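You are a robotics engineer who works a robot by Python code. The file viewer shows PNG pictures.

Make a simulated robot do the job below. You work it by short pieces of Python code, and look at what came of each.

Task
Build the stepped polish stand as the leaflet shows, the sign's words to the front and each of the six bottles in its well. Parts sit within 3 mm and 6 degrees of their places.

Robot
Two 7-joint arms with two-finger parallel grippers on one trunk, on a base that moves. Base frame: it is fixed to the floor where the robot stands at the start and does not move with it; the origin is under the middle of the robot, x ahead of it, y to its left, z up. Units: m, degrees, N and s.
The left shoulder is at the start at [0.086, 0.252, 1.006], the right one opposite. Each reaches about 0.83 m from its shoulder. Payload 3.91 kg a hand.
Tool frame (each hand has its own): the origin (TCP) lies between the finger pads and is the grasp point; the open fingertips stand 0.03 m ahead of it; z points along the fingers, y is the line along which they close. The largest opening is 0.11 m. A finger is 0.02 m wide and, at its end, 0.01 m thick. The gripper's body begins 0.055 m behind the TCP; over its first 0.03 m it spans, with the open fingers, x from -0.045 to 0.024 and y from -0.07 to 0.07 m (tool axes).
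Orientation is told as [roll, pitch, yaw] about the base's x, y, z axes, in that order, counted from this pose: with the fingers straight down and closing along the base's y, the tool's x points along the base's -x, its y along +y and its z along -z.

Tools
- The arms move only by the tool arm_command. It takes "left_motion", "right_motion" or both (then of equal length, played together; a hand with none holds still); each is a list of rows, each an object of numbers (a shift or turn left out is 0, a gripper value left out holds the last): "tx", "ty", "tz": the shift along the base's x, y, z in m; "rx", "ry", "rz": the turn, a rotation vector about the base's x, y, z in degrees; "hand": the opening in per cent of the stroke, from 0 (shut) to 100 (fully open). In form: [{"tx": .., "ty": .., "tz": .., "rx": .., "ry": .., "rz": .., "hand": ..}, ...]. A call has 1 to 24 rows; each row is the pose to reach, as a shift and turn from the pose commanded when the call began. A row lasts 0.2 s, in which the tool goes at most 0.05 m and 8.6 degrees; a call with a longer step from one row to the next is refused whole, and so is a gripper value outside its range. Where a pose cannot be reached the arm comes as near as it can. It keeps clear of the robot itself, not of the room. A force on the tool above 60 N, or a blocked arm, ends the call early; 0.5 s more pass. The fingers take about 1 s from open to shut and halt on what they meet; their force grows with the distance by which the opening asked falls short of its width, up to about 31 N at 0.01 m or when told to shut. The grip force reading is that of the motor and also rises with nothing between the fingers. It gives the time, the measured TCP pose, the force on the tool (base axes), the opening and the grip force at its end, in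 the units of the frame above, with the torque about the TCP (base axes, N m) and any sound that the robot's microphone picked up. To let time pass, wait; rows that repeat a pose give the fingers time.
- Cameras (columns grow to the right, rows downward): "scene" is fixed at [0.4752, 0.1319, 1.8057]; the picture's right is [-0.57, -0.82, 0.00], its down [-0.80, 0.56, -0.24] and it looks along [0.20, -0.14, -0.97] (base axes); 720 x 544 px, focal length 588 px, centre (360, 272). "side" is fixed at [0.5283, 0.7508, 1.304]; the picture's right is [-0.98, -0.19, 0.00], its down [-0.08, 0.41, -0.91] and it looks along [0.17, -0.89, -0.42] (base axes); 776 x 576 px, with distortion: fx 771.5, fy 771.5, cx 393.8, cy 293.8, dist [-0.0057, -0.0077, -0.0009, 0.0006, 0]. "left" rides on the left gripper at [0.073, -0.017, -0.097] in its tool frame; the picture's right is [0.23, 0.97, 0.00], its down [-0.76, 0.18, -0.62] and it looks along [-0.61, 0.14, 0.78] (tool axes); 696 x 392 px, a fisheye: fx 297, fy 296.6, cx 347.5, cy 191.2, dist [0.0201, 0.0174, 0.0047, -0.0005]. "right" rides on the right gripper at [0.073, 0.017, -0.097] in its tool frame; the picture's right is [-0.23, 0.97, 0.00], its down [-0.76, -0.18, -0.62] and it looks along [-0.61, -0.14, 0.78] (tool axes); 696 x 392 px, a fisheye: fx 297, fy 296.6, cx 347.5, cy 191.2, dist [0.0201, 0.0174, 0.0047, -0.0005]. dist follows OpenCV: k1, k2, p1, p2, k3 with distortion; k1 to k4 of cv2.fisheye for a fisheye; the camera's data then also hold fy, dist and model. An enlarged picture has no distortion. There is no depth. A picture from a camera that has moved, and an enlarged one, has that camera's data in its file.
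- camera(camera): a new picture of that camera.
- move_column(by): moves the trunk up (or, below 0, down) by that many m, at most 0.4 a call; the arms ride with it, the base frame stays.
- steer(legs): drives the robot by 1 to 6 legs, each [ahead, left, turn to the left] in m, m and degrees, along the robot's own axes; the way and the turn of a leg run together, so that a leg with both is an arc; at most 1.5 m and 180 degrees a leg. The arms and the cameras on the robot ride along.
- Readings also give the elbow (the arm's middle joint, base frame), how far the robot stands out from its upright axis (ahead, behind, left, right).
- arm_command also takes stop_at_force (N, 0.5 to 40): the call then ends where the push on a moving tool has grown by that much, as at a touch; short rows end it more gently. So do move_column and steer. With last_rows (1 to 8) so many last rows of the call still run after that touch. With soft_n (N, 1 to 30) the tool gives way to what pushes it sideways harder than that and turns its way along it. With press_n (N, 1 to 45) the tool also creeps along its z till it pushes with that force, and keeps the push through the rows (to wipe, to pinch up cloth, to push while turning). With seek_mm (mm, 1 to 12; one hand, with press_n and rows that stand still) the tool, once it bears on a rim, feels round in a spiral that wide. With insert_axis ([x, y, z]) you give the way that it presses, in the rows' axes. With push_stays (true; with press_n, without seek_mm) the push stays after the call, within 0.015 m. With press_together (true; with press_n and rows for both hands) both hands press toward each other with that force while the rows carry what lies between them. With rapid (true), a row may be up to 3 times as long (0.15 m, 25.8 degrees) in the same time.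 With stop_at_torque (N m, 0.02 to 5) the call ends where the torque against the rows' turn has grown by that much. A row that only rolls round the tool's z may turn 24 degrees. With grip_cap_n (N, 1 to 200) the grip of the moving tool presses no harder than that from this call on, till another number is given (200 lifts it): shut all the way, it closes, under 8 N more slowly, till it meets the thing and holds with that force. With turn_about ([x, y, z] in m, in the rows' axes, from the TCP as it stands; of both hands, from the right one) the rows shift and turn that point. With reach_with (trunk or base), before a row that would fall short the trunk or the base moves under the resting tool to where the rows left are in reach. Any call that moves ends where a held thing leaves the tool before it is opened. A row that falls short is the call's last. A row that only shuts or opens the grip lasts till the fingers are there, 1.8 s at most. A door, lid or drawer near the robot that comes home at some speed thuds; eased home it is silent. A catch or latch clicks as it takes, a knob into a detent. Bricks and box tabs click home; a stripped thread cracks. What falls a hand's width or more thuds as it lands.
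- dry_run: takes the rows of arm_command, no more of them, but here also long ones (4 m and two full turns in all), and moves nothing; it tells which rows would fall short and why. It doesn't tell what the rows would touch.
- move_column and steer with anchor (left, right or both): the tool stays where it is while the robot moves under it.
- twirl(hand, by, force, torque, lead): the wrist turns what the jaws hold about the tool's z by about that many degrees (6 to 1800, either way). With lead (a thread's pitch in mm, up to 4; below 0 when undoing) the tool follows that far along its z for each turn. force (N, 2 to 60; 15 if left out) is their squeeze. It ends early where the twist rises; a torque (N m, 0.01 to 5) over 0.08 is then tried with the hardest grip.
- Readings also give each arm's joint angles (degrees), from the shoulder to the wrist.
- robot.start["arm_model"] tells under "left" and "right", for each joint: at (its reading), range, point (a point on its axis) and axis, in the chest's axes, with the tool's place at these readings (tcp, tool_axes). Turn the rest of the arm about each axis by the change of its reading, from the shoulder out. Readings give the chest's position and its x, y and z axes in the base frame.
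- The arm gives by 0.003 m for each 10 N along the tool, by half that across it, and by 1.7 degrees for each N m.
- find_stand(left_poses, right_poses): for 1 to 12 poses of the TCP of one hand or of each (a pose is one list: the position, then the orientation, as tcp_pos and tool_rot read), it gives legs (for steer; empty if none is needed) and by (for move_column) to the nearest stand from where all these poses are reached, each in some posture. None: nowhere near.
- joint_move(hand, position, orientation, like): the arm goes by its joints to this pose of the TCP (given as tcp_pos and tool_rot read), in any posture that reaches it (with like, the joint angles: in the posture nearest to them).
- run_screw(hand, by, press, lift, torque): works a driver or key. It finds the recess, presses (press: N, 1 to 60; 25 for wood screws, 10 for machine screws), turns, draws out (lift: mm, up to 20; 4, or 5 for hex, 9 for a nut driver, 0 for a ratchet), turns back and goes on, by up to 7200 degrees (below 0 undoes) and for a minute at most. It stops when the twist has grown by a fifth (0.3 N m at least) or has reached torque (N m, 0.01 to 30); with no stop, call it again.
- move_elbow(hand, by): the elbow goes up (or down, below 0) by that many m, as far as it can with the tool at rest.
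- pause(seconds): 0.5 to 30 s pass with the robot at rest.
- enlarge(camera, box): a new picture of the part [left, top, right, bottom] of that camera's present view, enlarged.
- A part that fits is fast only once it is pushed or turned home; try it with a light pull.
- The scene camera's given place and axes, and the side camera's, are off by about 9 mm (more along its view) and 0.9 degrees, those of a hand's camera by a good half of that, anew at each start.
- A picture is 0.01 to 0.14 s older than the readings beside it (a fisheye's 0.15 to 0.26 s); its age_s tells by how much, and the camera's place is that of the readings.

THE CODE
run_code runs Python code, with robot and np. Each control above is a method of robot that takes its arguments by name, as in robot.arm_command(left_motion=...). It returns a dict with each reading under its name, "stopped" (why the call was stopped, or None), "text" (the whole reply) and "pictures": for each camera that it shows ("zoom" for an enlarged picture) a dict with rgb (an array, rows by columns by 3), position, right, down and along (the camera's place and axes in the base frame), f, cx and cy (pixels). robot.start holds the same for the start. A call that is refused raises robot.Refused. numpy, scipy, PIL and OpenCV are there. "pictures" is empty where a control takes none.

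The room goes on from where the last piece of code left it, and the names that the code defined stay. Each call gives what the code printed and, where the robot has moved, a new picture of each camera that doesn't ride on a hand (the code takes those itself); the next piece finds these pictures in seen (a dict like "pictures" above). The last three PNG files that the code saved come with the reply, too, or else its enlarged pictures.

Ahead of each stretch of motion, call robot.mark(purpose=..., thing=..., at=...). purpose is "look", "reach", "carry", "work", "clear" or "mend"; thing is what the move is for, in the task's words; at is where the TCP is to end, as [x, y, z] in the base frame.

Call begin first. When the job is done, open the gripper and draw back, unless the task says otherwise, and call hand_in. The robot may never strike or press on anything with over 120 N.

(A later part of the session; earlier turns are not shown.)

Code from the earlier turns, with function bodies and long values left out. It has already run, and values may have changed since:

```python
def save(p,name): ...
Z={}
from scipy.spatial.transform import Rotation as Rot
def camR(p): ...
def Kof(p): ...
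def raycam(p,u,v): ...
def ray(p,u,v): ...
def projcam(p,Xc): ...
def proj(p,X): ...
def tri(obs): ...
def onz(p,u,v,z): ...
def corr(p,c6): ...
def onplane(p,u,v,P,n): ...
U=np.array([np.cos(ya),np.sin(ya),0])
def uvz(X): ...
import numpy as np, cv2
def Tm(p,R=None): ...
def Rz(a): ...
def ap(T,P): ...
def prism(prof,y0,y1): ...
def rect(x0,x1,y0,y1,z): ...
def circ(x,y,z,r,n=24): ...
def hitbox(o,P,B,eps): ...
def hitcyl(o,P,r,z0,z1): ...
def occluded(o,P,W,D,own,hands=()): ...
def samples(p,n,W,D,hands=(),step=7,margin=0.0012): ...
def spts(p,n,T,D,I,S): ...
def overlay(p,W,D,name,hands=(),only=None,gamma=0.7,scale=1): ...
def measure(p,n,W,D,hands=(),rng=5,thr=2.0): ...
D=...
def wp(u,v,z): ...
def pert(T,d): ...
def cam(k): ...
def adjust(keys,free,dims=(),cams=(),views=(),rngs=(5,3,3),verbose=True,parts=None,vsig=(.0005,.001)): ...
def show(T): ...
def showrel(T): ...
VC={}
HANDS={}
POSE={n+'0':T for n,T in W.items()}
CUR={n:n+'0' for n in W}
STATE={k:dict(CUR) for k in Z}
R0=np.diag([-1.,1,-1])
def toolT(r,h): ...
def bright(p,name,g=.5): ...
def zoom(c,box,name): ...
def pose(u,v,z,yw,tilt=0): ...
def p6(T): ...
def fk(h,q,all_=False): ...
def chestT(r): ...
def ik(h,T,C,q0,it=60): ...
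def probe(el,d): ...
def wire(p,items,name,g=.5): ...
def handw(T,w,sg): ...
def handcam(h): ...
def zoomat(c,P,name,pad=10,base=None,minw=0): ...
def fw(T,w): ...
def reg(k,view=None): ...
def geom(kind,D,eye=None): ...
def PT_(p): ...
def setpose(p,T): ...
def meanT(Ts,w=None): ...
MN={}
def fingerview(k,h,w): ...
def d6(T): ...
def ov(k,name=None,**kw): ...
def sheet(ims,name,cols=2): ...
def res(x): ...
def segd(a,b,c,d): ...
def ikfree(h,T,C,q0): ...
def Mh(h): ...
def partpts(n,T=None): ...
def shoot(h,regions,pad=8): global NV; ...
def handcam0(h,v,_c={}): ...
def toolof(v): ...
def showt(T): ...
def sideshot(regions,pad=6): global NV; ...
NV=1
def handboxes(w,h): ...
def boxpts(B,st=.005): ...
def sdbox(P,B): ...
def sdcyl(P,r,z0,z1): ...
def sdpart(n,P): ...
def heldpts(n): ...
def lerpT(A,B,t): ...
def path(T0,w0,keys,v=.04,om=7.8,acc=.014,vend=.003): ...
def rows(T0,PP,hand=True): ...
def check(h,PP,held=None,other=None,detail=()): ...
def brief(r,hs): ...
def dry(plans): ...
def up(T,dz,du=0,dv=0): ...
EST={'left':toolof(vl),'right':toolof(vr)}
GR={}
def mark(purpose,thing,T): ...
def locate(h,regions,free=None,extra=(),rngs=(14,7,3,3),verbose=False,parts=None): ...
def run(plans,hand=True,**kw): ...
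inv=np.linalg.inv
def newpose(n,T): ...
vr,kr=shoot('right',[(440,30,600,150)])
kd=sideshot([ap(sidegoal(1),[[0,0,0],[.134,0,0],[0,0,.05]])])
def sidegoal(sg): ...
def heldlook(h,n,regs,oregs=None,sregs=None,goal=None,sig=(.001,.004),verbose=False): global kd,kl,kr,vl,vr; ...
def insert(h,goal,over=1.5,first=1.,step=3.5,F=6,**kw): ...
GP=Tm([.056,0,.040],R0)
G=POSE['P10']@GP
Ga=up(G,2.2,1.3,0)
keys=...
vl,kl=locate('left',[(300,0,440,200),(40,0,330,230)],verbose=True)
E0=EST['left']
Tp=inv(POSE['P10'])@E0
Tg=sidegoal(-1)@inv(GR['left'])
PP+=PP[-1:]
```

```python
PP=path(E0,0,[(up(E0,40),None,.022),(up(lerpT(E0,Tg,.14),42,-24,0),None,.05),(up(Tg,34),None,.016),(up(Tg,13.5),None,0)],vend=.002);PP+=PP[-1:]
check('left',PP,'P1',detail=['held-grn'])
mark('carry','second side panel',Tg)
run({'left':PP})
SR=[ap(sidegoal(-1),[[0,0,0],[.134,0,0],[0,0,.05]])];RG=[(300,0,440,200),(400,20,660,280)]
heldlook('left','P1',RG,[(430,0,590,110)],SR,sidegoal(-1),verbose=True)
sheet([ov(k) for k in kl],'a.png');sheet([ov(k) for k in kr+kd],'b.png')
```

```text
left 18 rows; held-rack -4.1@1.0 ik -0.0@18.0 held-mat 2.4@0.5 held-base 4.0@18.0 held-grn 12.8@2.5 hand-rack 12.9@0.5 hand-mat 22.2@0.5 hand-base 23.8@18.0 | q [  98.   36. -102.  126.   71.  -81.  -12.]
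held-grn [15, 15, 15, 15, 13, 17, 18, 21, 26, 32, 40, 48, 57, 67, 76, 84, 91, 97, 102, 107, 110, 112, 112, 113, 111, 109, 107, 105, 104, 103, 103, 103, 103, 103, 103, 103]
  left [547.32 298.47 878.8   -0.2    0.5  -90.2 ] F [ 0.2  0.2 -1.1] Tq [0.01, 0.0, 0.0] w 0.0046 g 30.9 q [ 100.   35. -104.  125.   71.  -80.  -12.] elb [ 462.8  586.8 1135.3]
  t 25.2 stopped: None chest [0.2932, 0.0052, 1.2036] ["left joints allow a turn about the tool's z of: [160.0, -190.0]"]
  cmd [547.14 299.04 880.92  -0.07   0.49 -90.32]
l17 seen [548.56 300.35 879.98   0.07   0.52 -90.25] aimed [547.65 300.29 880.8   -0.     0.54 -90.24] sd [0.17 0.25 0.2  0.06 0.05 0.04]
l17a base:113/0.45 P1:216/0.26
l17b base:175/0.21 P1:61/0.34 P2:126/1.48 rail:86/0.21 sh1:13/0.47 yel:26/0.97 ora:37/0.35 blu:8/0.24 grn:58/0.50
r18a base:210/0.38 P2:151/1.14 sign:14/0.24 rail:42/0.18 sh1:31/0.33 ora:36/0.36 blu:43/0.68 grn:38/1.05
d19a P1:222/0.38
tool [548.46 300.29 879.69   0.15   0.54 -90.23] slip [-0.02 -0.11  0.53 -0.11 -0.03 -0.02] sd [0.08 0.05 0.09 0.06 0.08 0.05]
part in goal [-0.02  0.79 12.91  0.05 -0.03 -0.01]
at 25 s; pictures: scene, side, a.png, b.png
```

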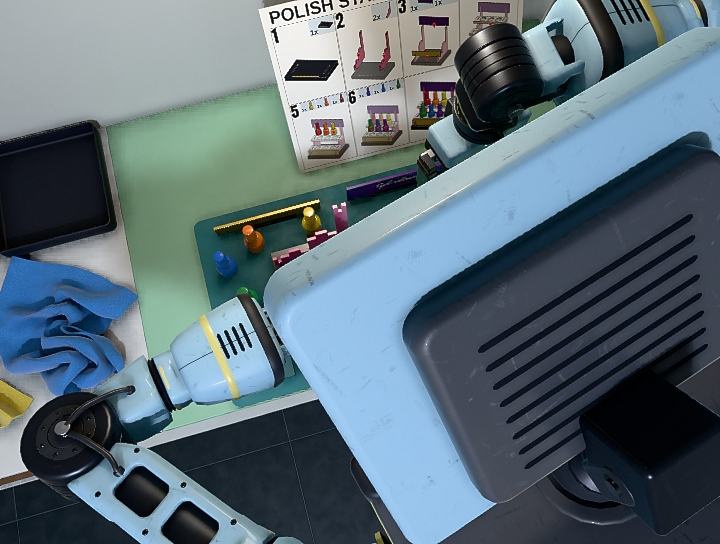

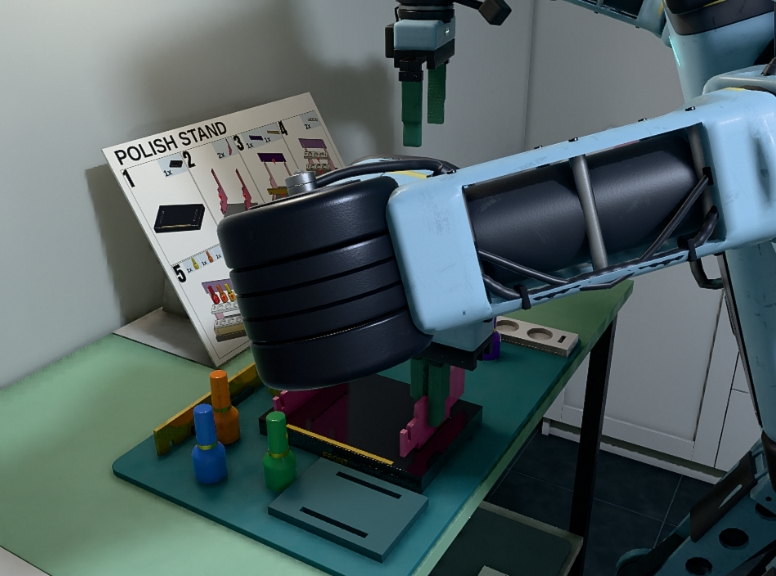

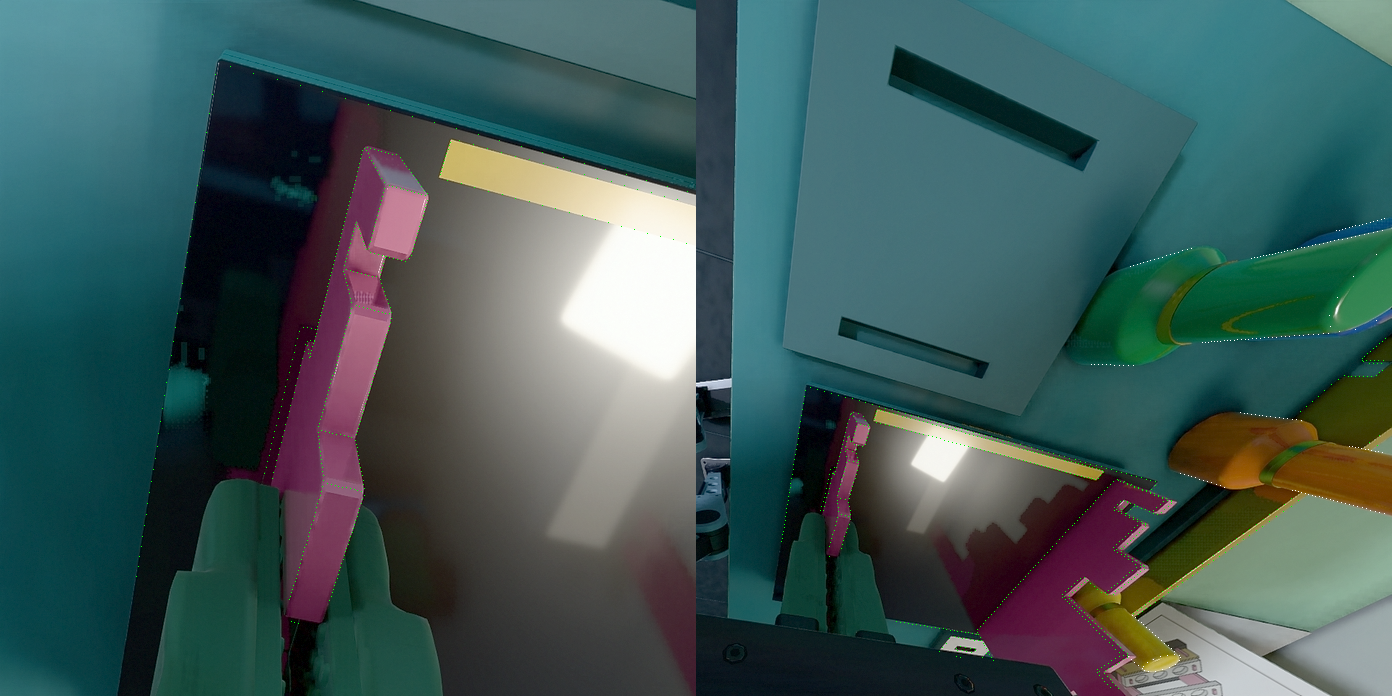

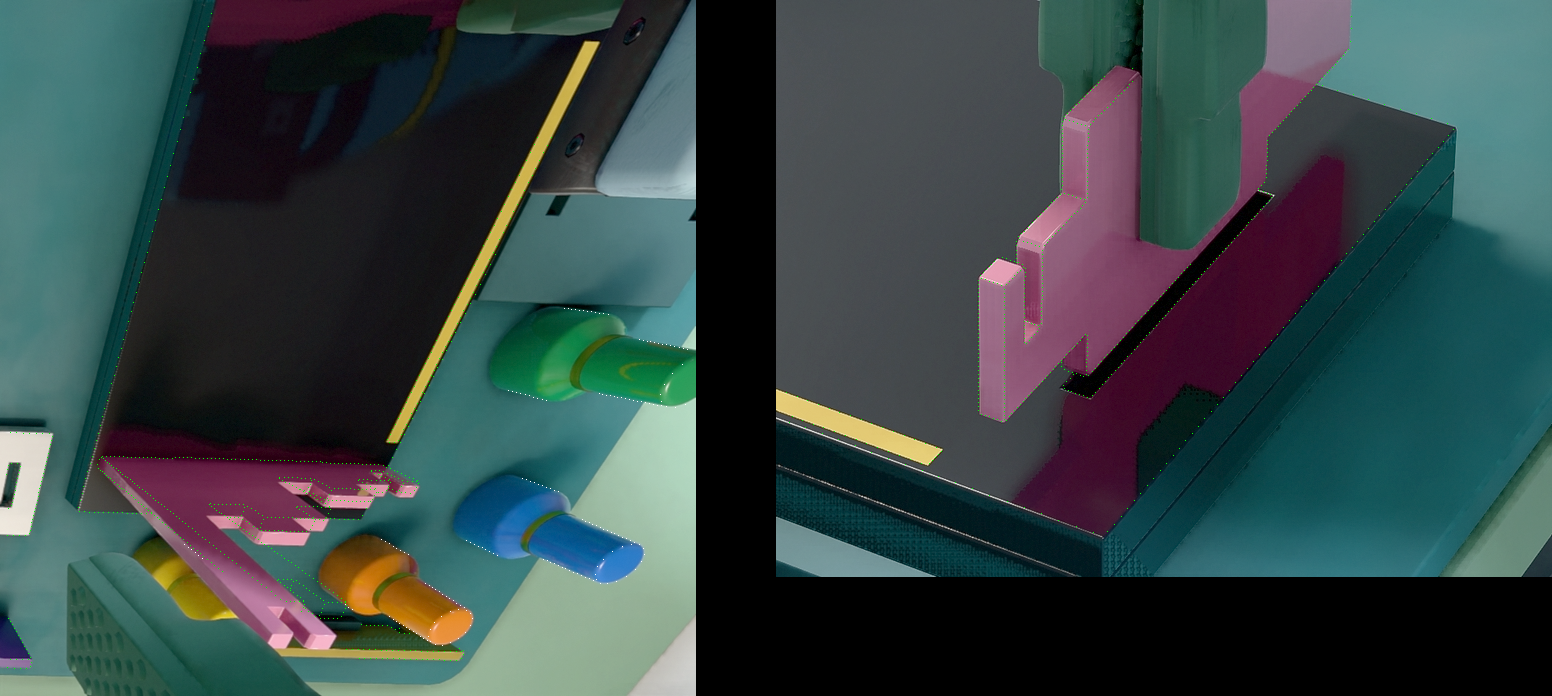

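```python
def leaned(T,a):
    e=-np.sign(a)*.0025;return T@Tm([0,e,0])@Tm([0,0,0],Rot.from_euler('x',a,degrees=True).as_matrix())@Tm([0,-e,0])
def score(keys,n,T):
    s=0;c=0
    for k in keys:
        p=cam(k);Wk={a:POSE[i] for a,i in STATE[k].items()};Wk[n]=T;m=measure(p,n,Wk,D,HANDS.get(k,()),3)
        if m is not None:
            r=((spts(p,n,T,D,m['I'],m['S'])-m['q'])*m['n']).sum(1);s+=(m['w']*np.exp(-r*r/3)).sum()
    return s
def fitlean(keys,n,T):
    A=np.arange(-6,6.1,.4);a=A[np.argmax([score(keys,n,leaned(T,a)) for a in A])];i=STATE[keys[0]][n];POSE[i]=leaned(T,a);return i
i2=fitlean(kl+kr,'P2',sidegoal(1));i1=CUR['P1']
sd=adjust(kl+kr+kd,{i2:[.001,.001,.0005,.02,.003,.01],i1:[.001]*3+[.004]*3},views=[vl,vr],rngs=(5,3,3),vsig=(.002,.003))
EST['left']=toolof(vl);GR['left']=inv(EST['left'])@POSE[i1]
print('P2',showrel(inv(sidegoal(1))@POSE[i2]),'P1',showrel(inv(sidegoal(-1))@POSE[i1]))
print([uvz(onz(cam(kl[1]),u-696,v,.8161)) for u,v in[(896,46),(1098,141),(1085,170),(888,82),(842,317),(989,361),(984,378),(838,336)]])
ov(kr[0],'a.png')
```

```text
l17a base:115/0.41 P1:216/0.25
l17b base:174/0.23 P1:60/0.35 P2:147/0.22 rail:86/0.14 sh1:13/0.38 yel:25/0.98 ora:37/0.43 blu:8/0.12 grn:58/0.74
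r18a base:204/0.38 P2:190/0.17 sign:14/0.10 rail:33/0.12 sh1:32/0.23 ora:39/0.48 blu:43/0.49 grn:38/0.53
d19a P1:222/0.34
P2 [-0.25  0.3   0.1  -3.73 -0.06 -0.05] P1 [ 0.01  0.81 12.88  0.01 -0.02  0.  ]
[array([535.9, 446.5, 816.1]), array([607.6, 446.3, 816.1]), array([608. , 440.6, 816.1]), array([535.7, 440.7, 816.1]), array([535.8, 386.7, 816.1]), array([606.7, 387.2, 816.1]), array([608.3, 381. , 816.1]), array([535.7, 380.4, 816.1])]
at 25 s; pictures: a.png
```

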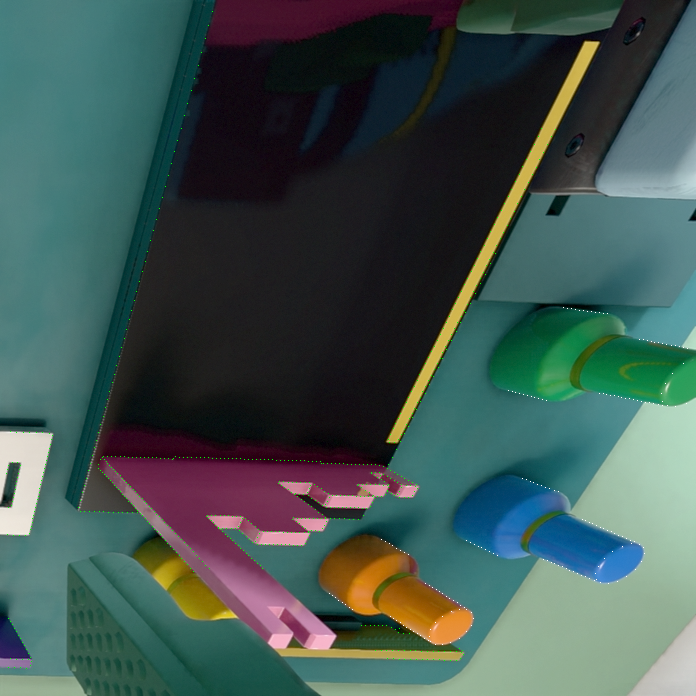

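```python
r=insert('left',up(sidegoal(-1),0,-.1),over=.8,first=.7)
EST['left']=meanT([up(EST['left'],0 if r['stopped'] else .8),toolT(r,'left')])
heldlook('left','P1',RG,None,SR,sidegoal(-1))
ov(kd[0],'c.png')
```

```text
left [546.92 299.28 867.6   -0.2    0.4  -90.2 ] F [-0.2  0.2  0.7] Tq [-0.02, -0.03, -0.02] w 0.0046 g 30.9 q [  99.   34. -106.  124.   70.  -78.  -11.] elb [ 462.6  584.8 1134.9]
  t 27.2 stopped: stopped in row 6 (left hand): the force on the tool changed by as much as was asked; the commanded pose now lies on the row's line, as far along as the tool got chest [0.2932, 0.0052, 1.2035] ["left joints allow a turn about the tool's z of: [170.0, -200.0]", "stopped in row 6 (left hand): the force on the tool changed by as much as was asked; the commanded pose now lies on the row's line, as far along as the tool got"]
  cmd [546.24 299.04 867.22  -0.09   0.51 -90.32]
  seat z 866.9
l20 seen [547.52 300.02 866.62   0.03   0.44 -90.19] aimed [546.92 299.28 867.6   -0.2    0.4  -90.2 ] sd [0.14 0.22 0.16 0.07 0.05 0.04]
tool [547.52 299.98 866.52   0.06   0.46 -90.18] slip [-0.23 -0.07  0.83  0.14  0.06  0.03] sd [0.07 0.04 0.09 0.07 0.09 0.05]
part in goal [ 0.14 -0.31  0.33  0.07 -0.01  0.05]
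at 27 s; pictures: scene, side, c.png
```

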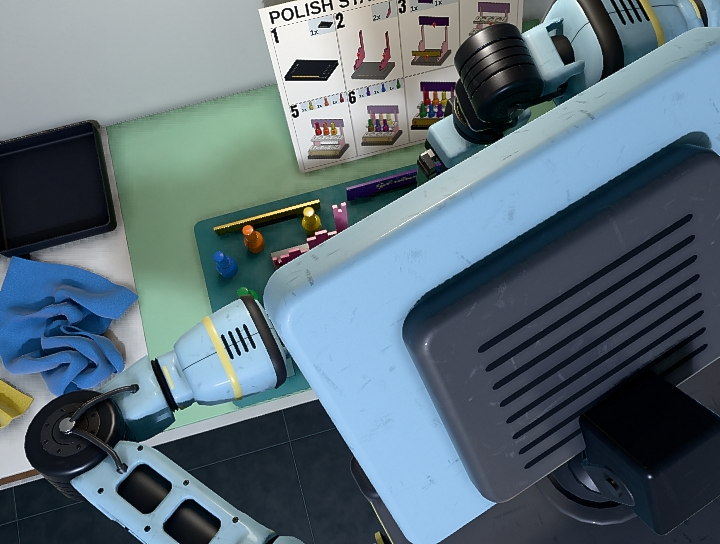

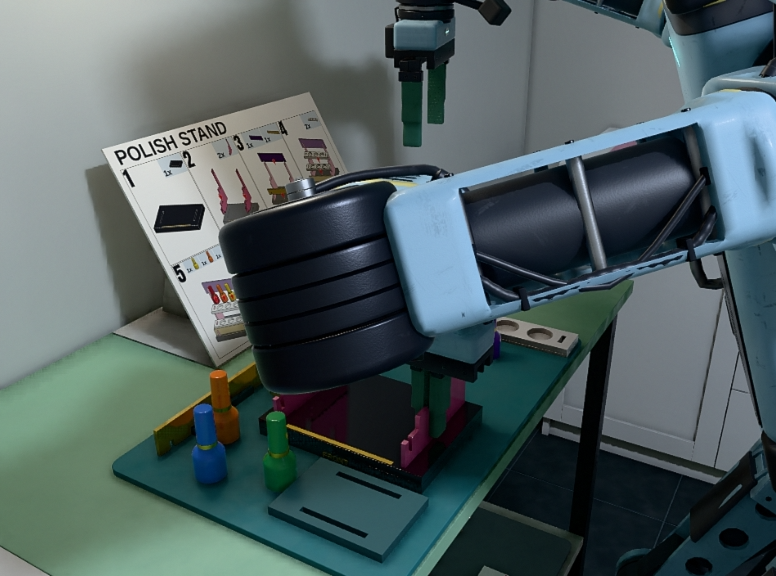

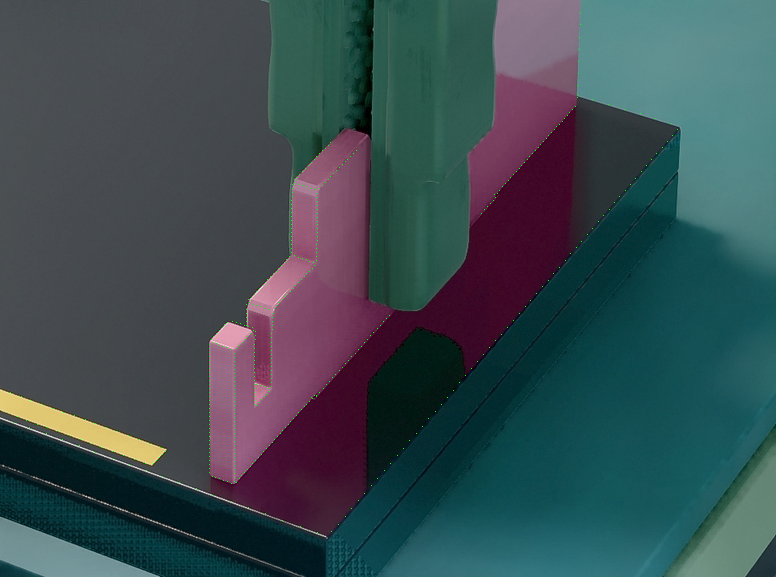

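```python
E0=EST['left']
mark('clear','second side panel',up(E0,60,0,12))
run({'left':[(E0,.0034),(E0,.0068),(E0,.026)]})
def settle_look(h,n,goal,regs,sregs=None,oregs=None,fit=True):
    global vl,kl,kd,kr,vr
    o='right' if h=='left' else 'left'
    i=newpose(n,goal);vl,kl=locate(h,regs,parts=[a for a in CUR if a!=n]);kd=sideshot(sregs) if sregs else [];kr=[];vs=[vl]
    if oregs:
        vr,kr=shoot(o,oregs);VC[vr]=d6(inv(PT_(Z[vr]))@EST[o]@MN[o]);vs.append(vr)
        adjust(kr,{},views=[vr],rngs=(10,5),vsig=(.002,.003),parts=[a for a in CUR if a!=n],verbose=False)
    if fit: fitlean(kl+kd+kr,n,goal)
    adjust(kl+kd+kr,{i:[.001,.001,.0005,.02,.003,.01]},views=vs,rngs=(5,3,3),vsig=(.002,.003),verbose=False);EST[h]=toolof(vl)
    print(n,'in goal',showrel(inv(goal)@POSE[i]))
settle_look('left','P1',sidegoal(-1),RG,SR)
ov(kd[0],'c.png')
```

```text
left [546.83 299.25 867.6   -0.2    0.4  -90.2 ] F [-0.7  0.3  0. ] Tq [0.0, 0.04, -0.01] w 0.0267 g 0.0 q [  99.   34. -106.  124.   70.  -78.  -11.] elb [ 462.6  584.8 1134.9]
  t 28.2 stopped: None chest [0.2932, 0.0052, 1.2035] ['left_mean force: [-0.21, 0.18, 0.16]', 'right_mean force: [0.27, -0.09, -0.19]', "left joints allow a turn about the tool's z of: [170.0, -200.0]"]
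  cmd [546.24 299.04 867.22  -0.09   0.51 -90.32]
l22 seen [547.55 299.99 866.75  -0.01   0.47 -90.19] aimed [547.52 299.98 866.52   0.06   0.46 -90.18] sd [0.14 0.23 0.17 0.07 0.05 0.03]
P1 in goal [ 0.24 -0.24  0.19 -0.17  0.07  0.01]
at 29 s; pictures: scene, side, c.png
```

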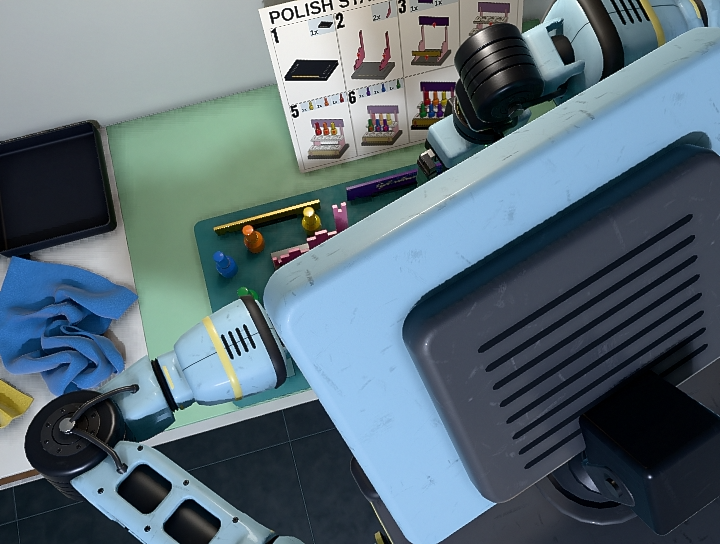

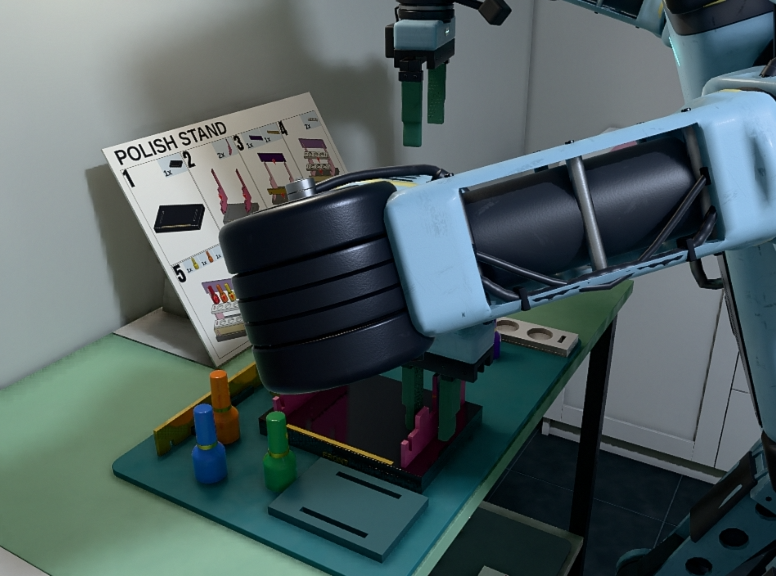

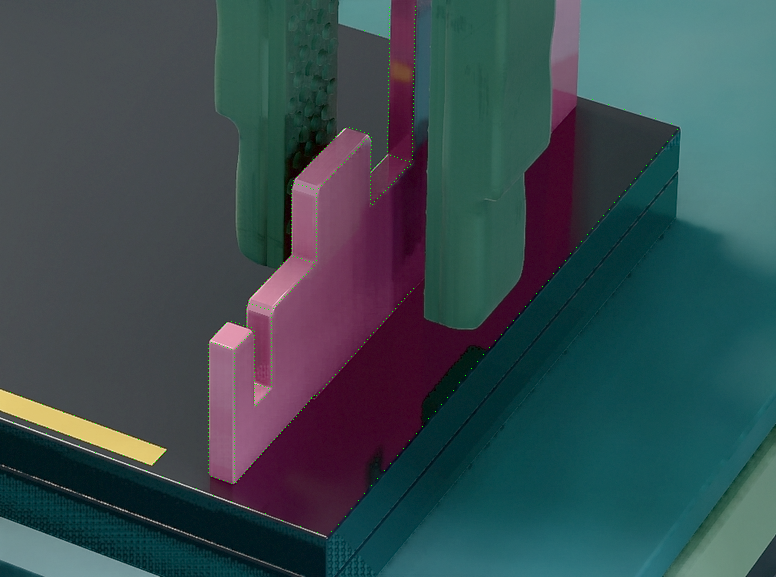

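```python
def onside(sg,x,z,y=0): return sidegoal(sg)@Tm([x/1e3,y/1e3,z/1e3],R0)
E0=EST['left'];G=onside(1,60,80,-.6)
keys=[(onside(-1,50,65),None,.012),(onside(-1,38,90),None,.01),(onside(1,36,90),.03,.014),(G,None,0)]
PP=path(E0,.026,keys)
check('left',PP,detail=['hand-P1','hand-P2']);dry({'left':PP})
```

```text
left 10 rows; ik -0.0@10.0 hand-P2 7.2@10.0 hand-P1 9.5@2.5 hand-base 11.4@0.5 arm-P1 20.2@1.0 hand-yel 21.5@10.0 hand-mat 31.3@0.5 | q [103.  23. -97.  92.  83. -80. -34.]
hand-P1 [10, 10, 10, 10, 9, 17, 16, 20, 30, 44, 60, 74, 88, 101, 105, 110, 108, 106, 106, 106]
hand-P2 [105, 105, 107, 109, 113, 119, 105, 92, 77, 60, 43, 29, 19, 17, 13, 11, 8, 7, 7, 7]
dry: every row is in reach
at 29 s; pictures: scene, side
```

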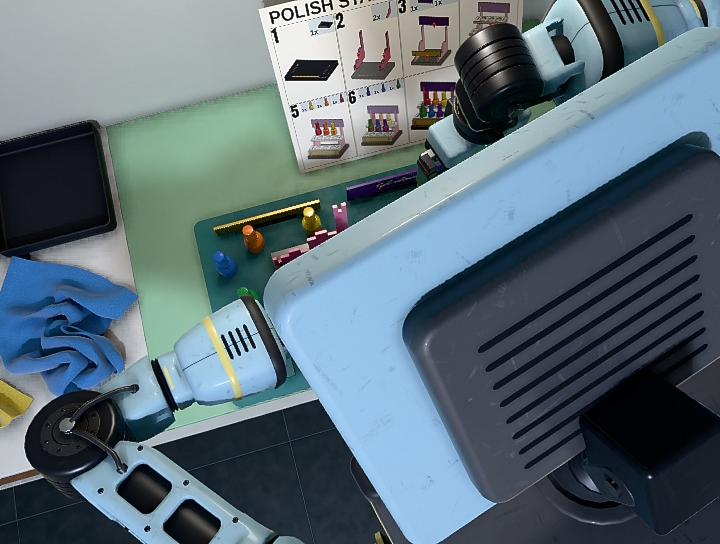

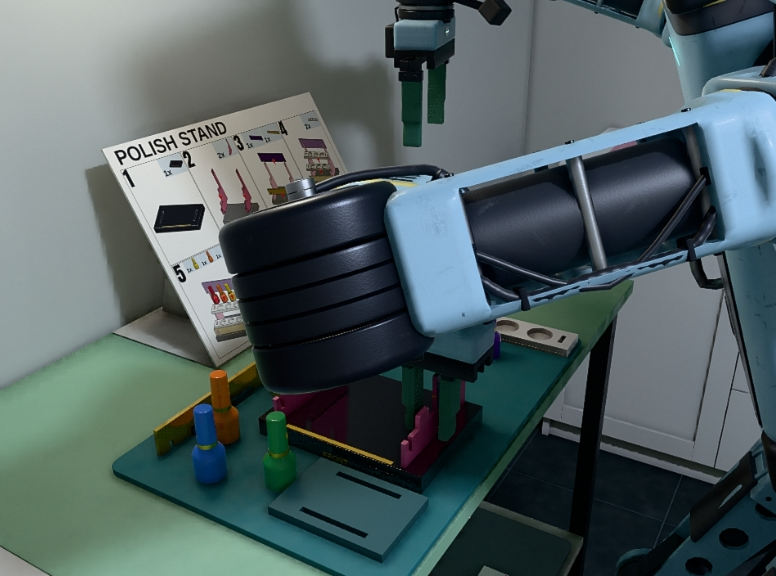

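```python
keys=[(onside(-1,34,104),None,.022),(onside(1,30,98),.032,.02),(G,None,0)]
PP=path(E0,.026,keys,v=.03)
check('left',PP,detail=['hand-P1','hand-P2'])
mark('mend','first side panel (leaning)',G)
run({'left':PP})
RG2=[(300,0,440,240),(400,20,640,260),(60,0,330,260)]
SR2=[ap(sidegoal(1),[[0,0,0],[.134,0,0],[0,0,.05]]),ap(sidegoal(-1),[[0,0,0],[.134,0,0],[.134,0,.165]])]
def bothlean(h,regs,sregs=SR2,oregs=None):
    settle_look(h,'P2',sidegoal(1),regs,sregs,oregs)
    i=newpose('P1',POSE[CUR['P1']])
    for k in kl+kd+kr: STATE[k]['P1']=i
    fitlean(kl+kd+kr,'P1',sidegoal(-1));sg=[.001,.001,.0005,.02,.003,.01]
    adjust(kl+kd+kr,{i:sg,CUR['P2']:sg},views=[vl],rngs=(5,3,3),vsig=(.002,.003),verbose=False);EST[h]=toolof(vl)
    print('P1',showrel(inv(sidegoal(-1))@POSE[i]),'P2',showrel(inv(sidegoal(1))@POSE[CUR['P2']]))
bothlean('left',RG2)
print('tool in goal',showrel(inv(sidegoal(1))@EST['left']@Tm([0,0,0],R0)))
sheet([ov(k) for k in kd],'c.png')
```

```text
left 11 rows; ik -0.0@11.0 hand-P2 8.2@11.0 hand-P1 9.9@0.5 hand-base 11.6@0.5 hand-yel 20.7@11.0 arm-P1 20.9@1.0 hand-mat 31.5@0.5 | q [103.  23. -97.  92.  83. -80. -34.]
hand-P1 [10, 10, 10, 10, 11, 19, 18, 21, 24, 34, 46, 58, 71, 83, 94, 106, 108, 111, 109, 106, 106, 106]
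hand-P2 [105, 106, 108, 110, 116, 122, 113, 105, 94, 81, 67, 54, 41, 30, 23, 23, 16, 12, 9, 8, 8, 8]
  left [700.49 293.41 909.2   -0.5   -0.1  -90.5 ] F [-0.   0.1  0.9] Tq [0.01, 0.02, 0.04] w 0.0331 g 0.2 q [104.  22. -99.  92.  84. -79. -34.] elb [ 509.7  528.  1157.6]
  t 31.1 stopped: None chest [0.2932, 0.0053, 1.2034] ["left joints allow a turn about the tool's z of: [130.0, -210.0]"]
  cmd [700.62 294.84 908.24  -0.31  -0.05 -90.45]
l24 seen [702.75 296.21 908.57  -0.64   0.03 -90.55] aimed [701.74 295.57 906.95  -0.     0.   -90.24] sd [0.13 0.1  0.05 0.03 0.03 0.02]
P2 in goal [-0.15  0.31  0.27 -3.92  0.01  0.09]
P1 [ 0.14 -0.14  0.44  0.02  0.    0.02] P2 [-0.22  0.24  0.34 -3.93 -0.01  0.08]
tool in goal [59.25  0.24 81.86 -0.62 -0.05 -0.33]
at 31 s; pictures: scene, side, c.png
```

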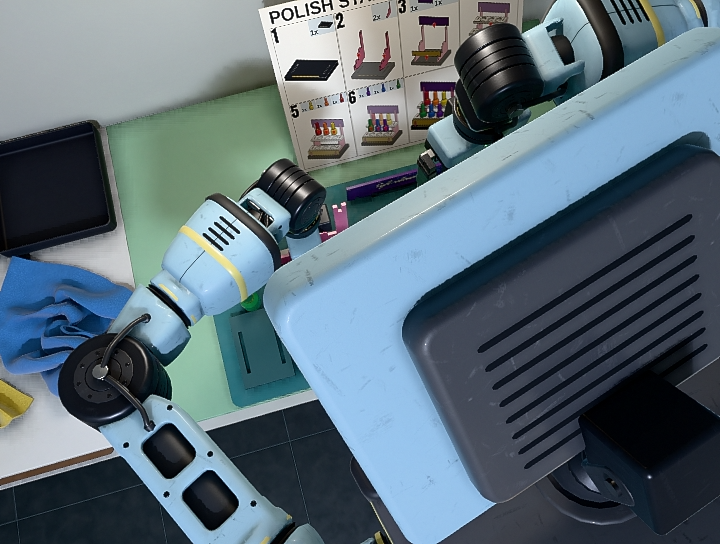

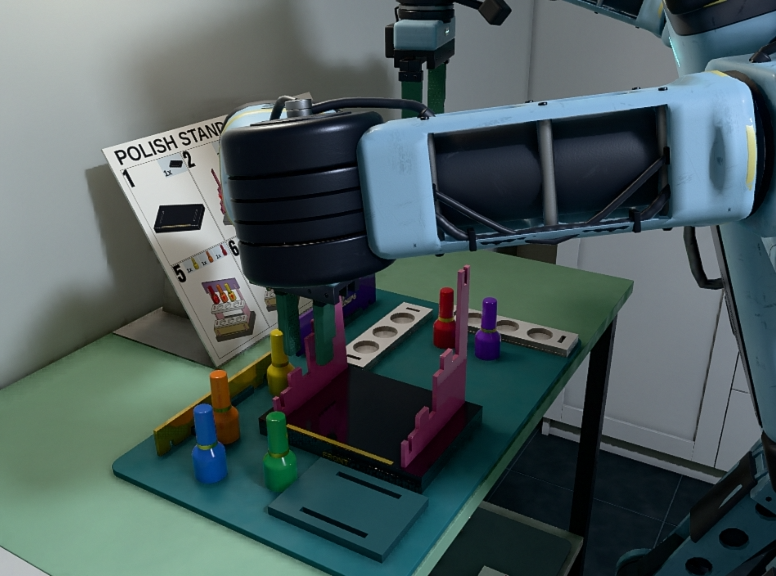

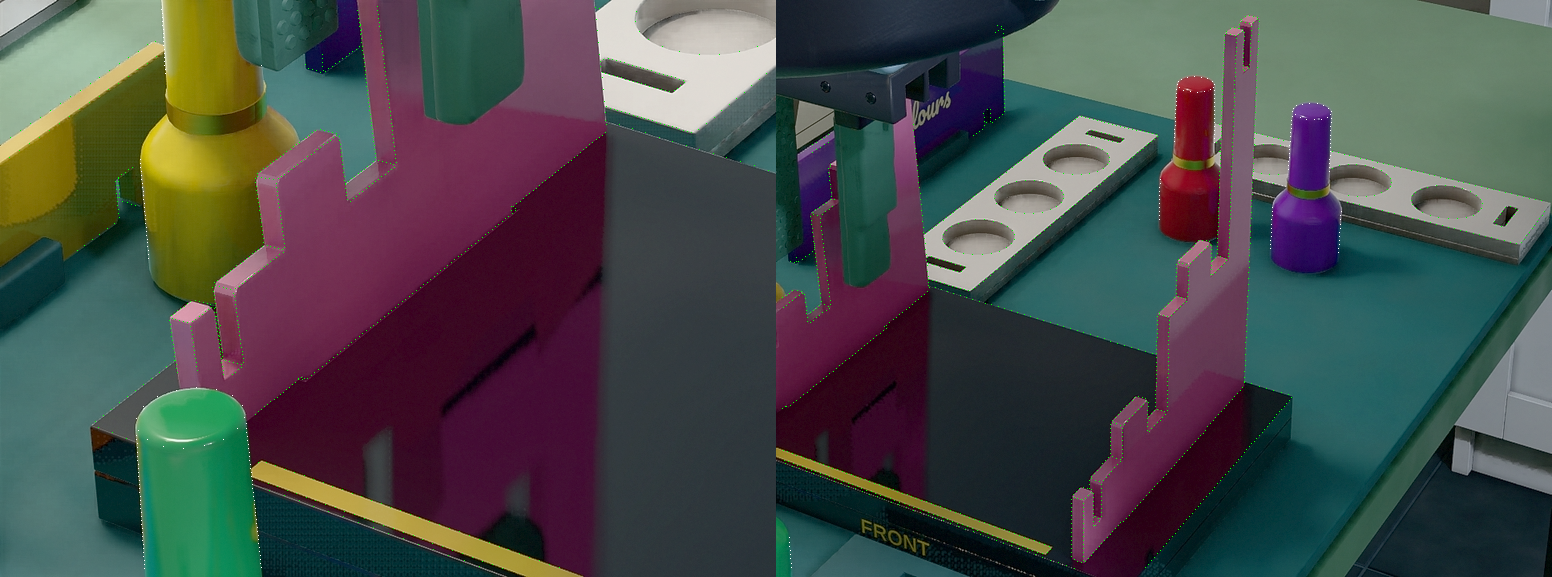

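```python
E0=EST['left']
run({'left':[(E0,.0165),(E0,.0132),(E0,.0099),(E0,.0066),(E0,.0066),(E0,.0066),(E0,.028)]})
bothlean('left',RG2)
G=POSE['rail0']@Tm([0,0,.0445],Rz(180)@R0);print(showt(G))
keys=[(onside(1,30,118),None,.02),(up(G,92,-4),.022,.035),(G,.02,0)]
PP=path(EST['left'],.028,keys,v=.03)
check('left',PP,detail=['hand-P2','hand-ora','hand-yel','hand-rail']);dry({'left':PP})
for k,u,v,z in [('s_rail',513,155,0)]: pass
print('holder top',uvz(tri([(cam('s_rail'),513,157),(cam('d_rail'),462,228)])[0]),uvz(onplane(cam('d_sign'),366,234,POSE['sign0'][:3,3]-U*.003,U)))
```

```text
left [700.53 293.31 909.2   -0.5   -0.1  -90.5 ] F [-0.7 -0.2  0.3] Tq [-0.01, 0.0, 0.03] w 0.0282 g 0.0 q [104.  22. -99.  92.  84. -79. -34.] elb [ 509.7  528.  1157.6]
  t 33.1 stopped: None chest [0.2932, 0.0052, 1.2034] ['left_mean force: [0.0, 0.19, 0.1]', 'right_mean force: [-0.09, -0.21, 0.13]', "left joints allow a turn about the tool's z of: [130.0, -210.0]"]
  cmd [700.62 294.84 908.24  -0.31  -0.05 -90.45]
l26 seen [702.54 295.21 908.76  -0.59  -0.09 -90.59] aimed [702.58 296.32 908.81  -0.62  -0.05 -90.57] sd [0.13 0.1  0.05 0.03 0.03 0.02]
P2 in goal [-0.15  0.11  0.09  0.47 -0.01  0.04]
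P1 [ 0.13 -0.18  0.52  0.01  0.03  0.03] P2 [-0.27  0.07  0.15  0.54 -0.01  0.04]
[791.93 347.97 850.85   0.11  -0.   -90.17]
left 10 rows; ik -0.0@10.0 hand-h2 4.0@10.0 hand-rail 7.0@8.0 hand-ora 9.3@9.5 hand-P2 10.6@0.5 hand-mat 13.8@10.0 hand-yel 23.5@0.5 | q [ 97.  14. -95.  60.  83. -76. -57.]
hand-P2 [11, 11, 12, 15, 21, 32, 35, 41, 50, 60, 61, 66, 64, 62, 60, 55, 53, 51, 51, 50]
hand-rail [76, 77, 82, 86, 88, 91, 85, 80, 75, 73, 62, 52, 38, 24, 13, 7, 7, 7, 7, 8]
hand-yel [23, 24, 27, 33, 38, 46, 46, 49, 52, 53, 51, 52, 52, 49, 47, 41, 35, 29, 28, 27]
hand-ora [69, 68, 63, 58, 51, 46, 41, 39, 36, 31, 22, 17, 17, 15, 13, 12, 11, 9, 9, 9]
dry: every row is in reach
holder top [786.1 297.8 814.7] [788.4  55.7 813.8]
at 33 s; pictures: scene, side, 213_zoom.png, 214_zoom.png, 215_zoom.png
```

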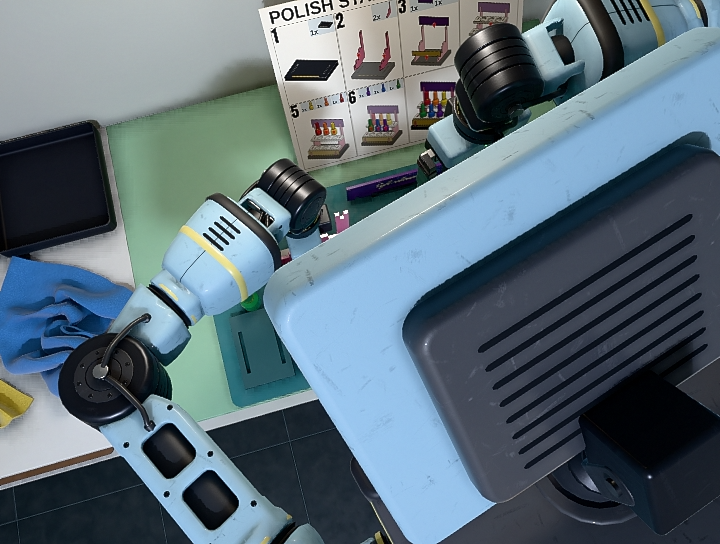

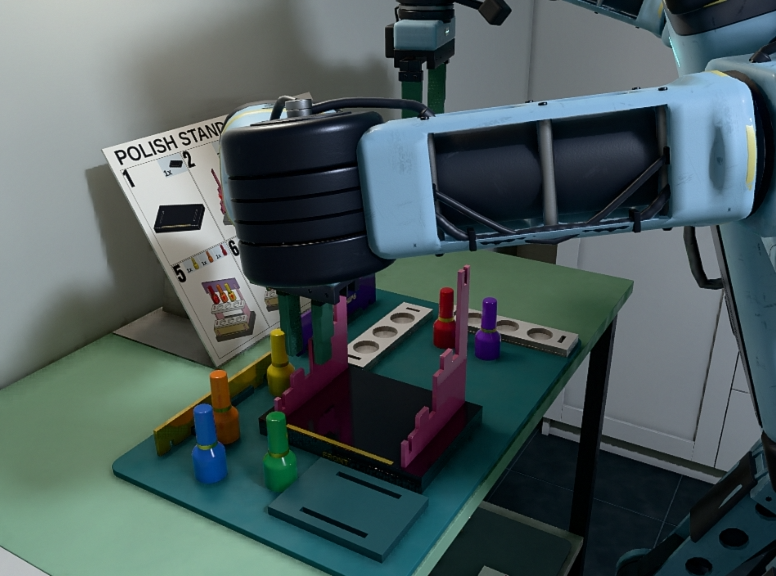

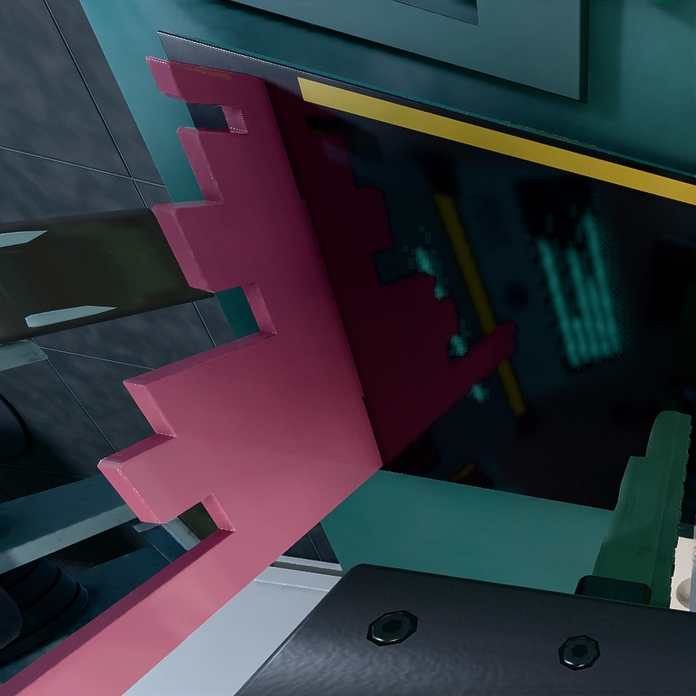

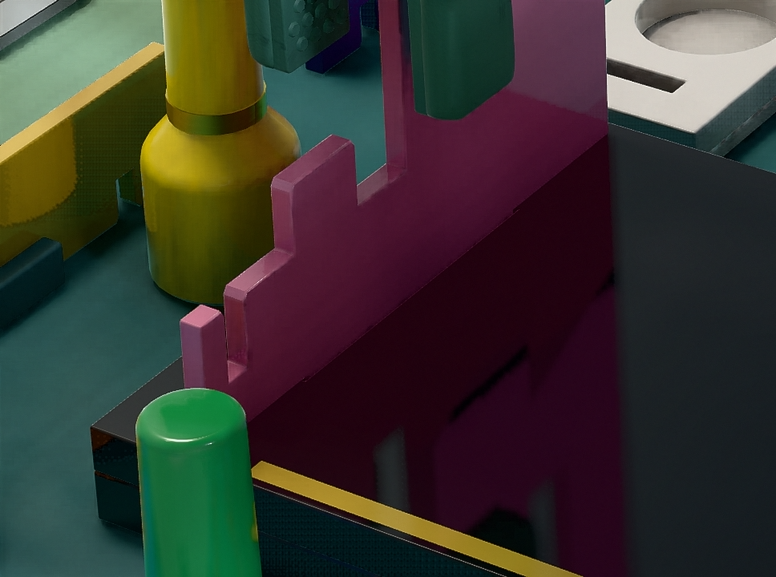

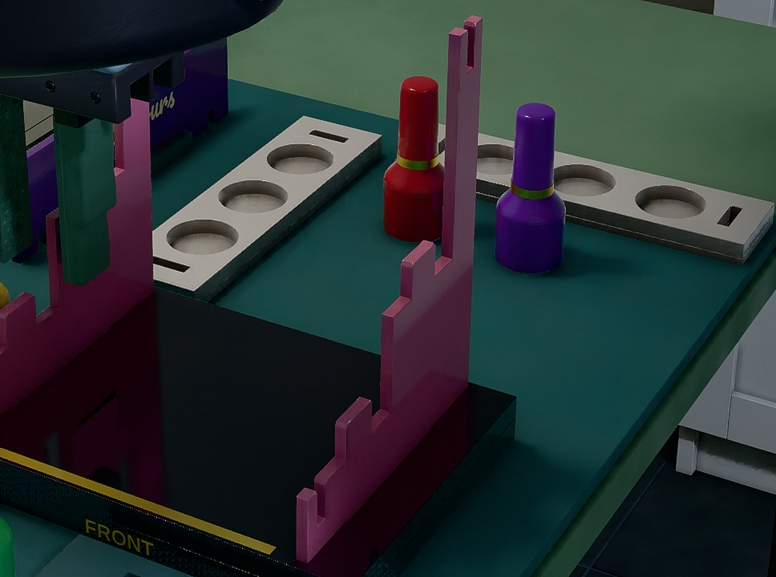

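```python
G=POSE['rail0']@Tm([-.004,0,.0435],Rz(180)@R0);print(showt(G))
keys=[(onside(1,30,122),None,.02),(up(G,100,-2,-4),.022,.035),(up(G,0,-.3),.02,0)]
PP=path(EST['left'],.028,keys,v=.03,vend=.002)
check('left',PP)
mark('reach','gold rail',G)
run({'left':PP})
RG3=[(300,0,440,240),(40,0,330,260)]
vl,kl=locate('left',RG3,verbose=True,parts=[a for a in CUR if a!='P2'])
print('tool in part',showrel(inv(POSE['rail0'])@EST['left']@Tm([0,0,0],R0@Rz(180))))
kd=sideshot(SR2)
def leans(keys):
    sg=[.001,.001,.0005,.02,.003,.01];fr={}
    for n,s in(('P1',-1),('P2',1)):
        i=newpose(n,POSE[CUR[n]]);fr[i]=sg
        for k in keys: STATE[k][n]=i
        fitlean(keys,n,sidegoal(s))
    adjust(keys,fr,rngs=(5,3,3),verbose=False)
    print('P1',showrel(inv(sidegoal(-1))@POSE[CUR['P1']]),'P2',showrel(inv(sidegoal(1))@POSE[CUR['P2']]))
leans(kd+kl)
sheet([ov(k) for k in kl],'a.png')
```

```text
[791.92 343.97 849.85   0.11  -0.   -90.17]
left 11 rows; ik -0.0@11.0 hand-h2 3.0@11.0 hand-rail 7.2@9.5 hand-P2 10.3@0.5 hand-ora 12.8@10.5 hand-mat 12.8@11.0 hand-yel 23.4@0.5 | q [ 96.  14. -95.  60.  83. -76. -57.]
  left [791.33 343.77 848.7    0.2    0.   -90.4 ] F [ 0.3 -0.1 -0.5] Tq [0.0, 0.02, 0.01] w 0.0189 g 0.0 q [ 98.  14. -99.  61.  85. -74. -56.] elb [ 526.9  483.8 1124.3]
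  t 35.5 stopped: None chest [0.2932, 0.0053, 1.2035] ["left joints allow a turn about the tool's z of: [110.0, -230.0]"]
  cmd [789.75 343.64 849.28   0.38   0.01 -90.04]
l28a rail:78/0.22 yel:11/0.95
l28b base:170/0.22 P1:22/0.30 rail:113/0.28 yel:4/0.64 ora:6/0.95 blu:66/0.33 grn:44/1.56
l28 seen [792.24 344.13 850.7    0.15  -0.06 -90.32] aimed [791.62 343.97 849.85   0.11  -0.   -90.17] sd [0.12 0.15 0.17 0.07 0.04 0.04]
tool in part [-3.84 -0.32 44.35 -0.04  0.06 -0.15]
P1 [ 0.   -0.2   0.48  0.07 -0.05  0.04] P2 [-0.52 -0.22  0.36 -0.1  -0.    0.08]
at 36 s; pictures: scene, side, a.png
```

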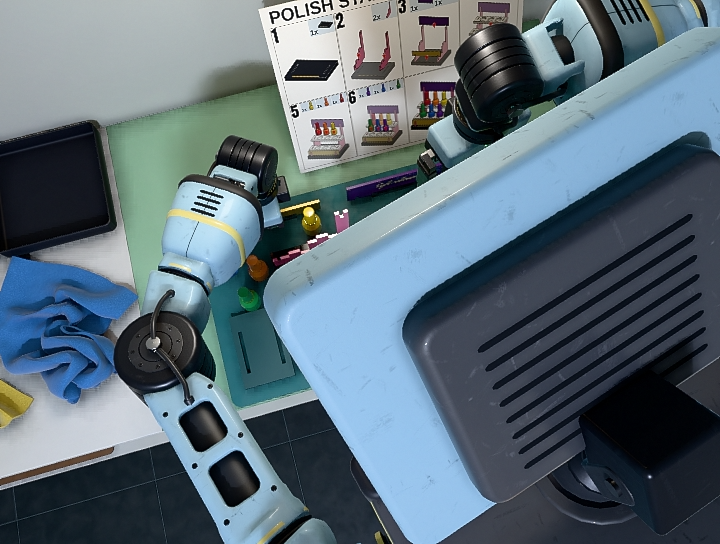

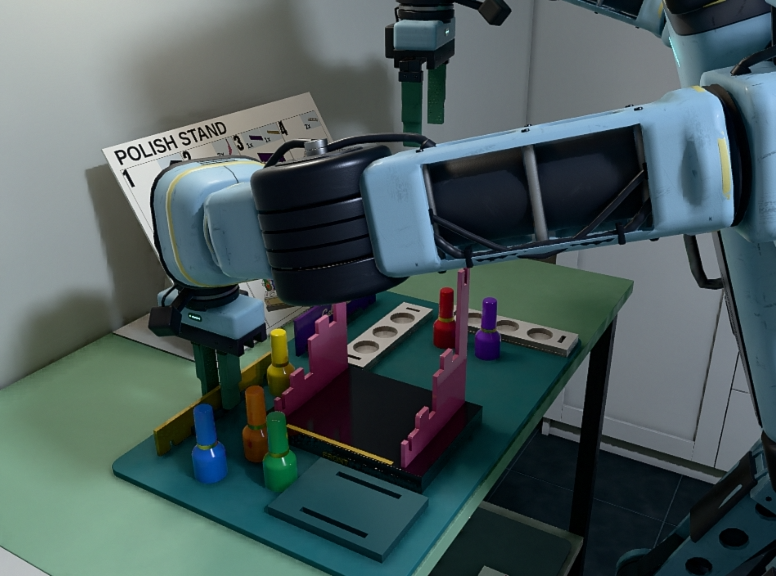

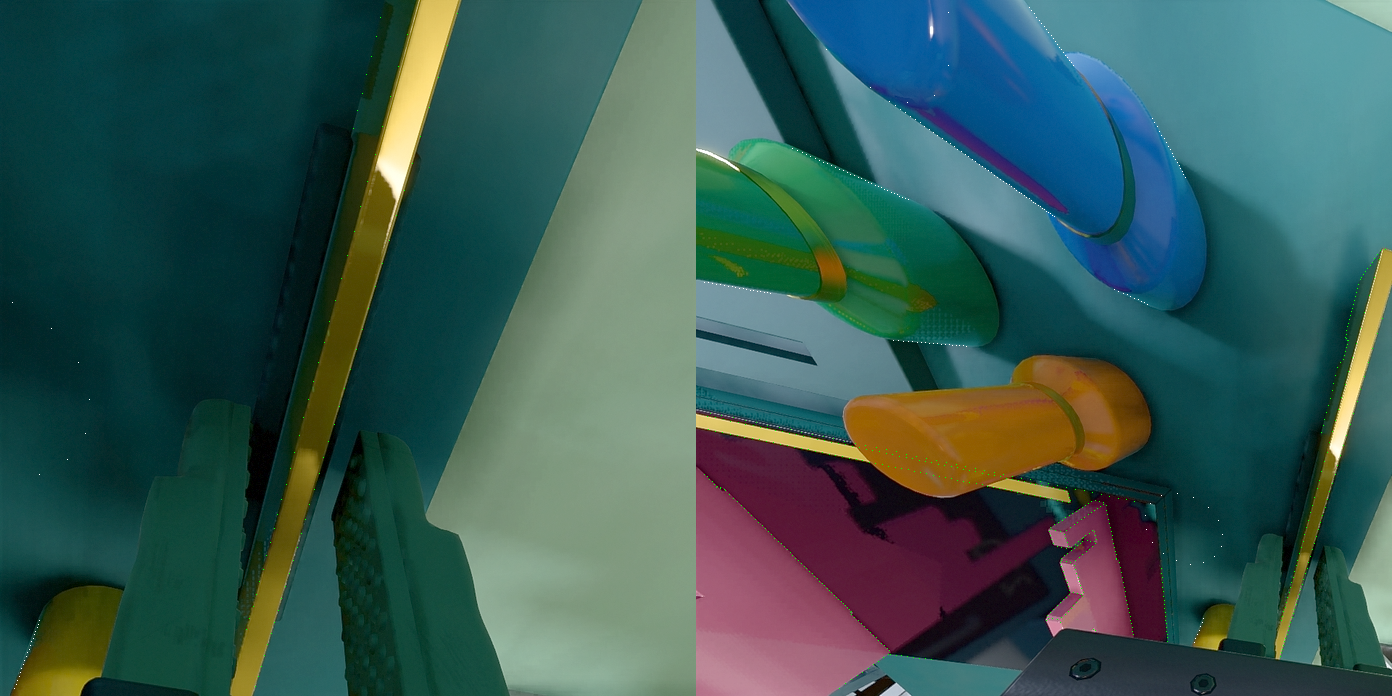

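```python
def sceneshot(regions,pad=6):
    global NV
    NV+=1;keys=[]
    for j,rg in enumerate(regions):
        k='s%d%s'%(NV,'abcdefgh'[j]);zoom('scene',rg,k);reg(k);keys.append(k)
    return keys
ks=sceneshot([(205,215,325,305)])
X=onz(cam('side0'),255,390,.8853);print(uvz(X))
io=newpose('ora',Tm([X[0],X[1],.8063]))
kd2=sideshot(['ora blu grn yel'])
adjust(kd2+kl,{io:[.005,.005,.0002,1e-5,1e-5,1e-5]},rngs=(20,10,5,3),parts=['ora'])
print(show(POSE[io]))
wire(cam(kd2[0]),[(EST['left'],b*1e3,(255,0,0)) for b in handboxes(.019,'left')[:8]],'a.png');ov(kd2[0],'b.png');ov(ks[0],'c.png')
```

```text
[700.7 387.7 885.3]
d31a ora:43/0.36
l28a 
l28b 
[702.59 387.1  806.31   0.    -0.    19.7 ]
at 36 s; pictures: a.png, b.png, c.png
```

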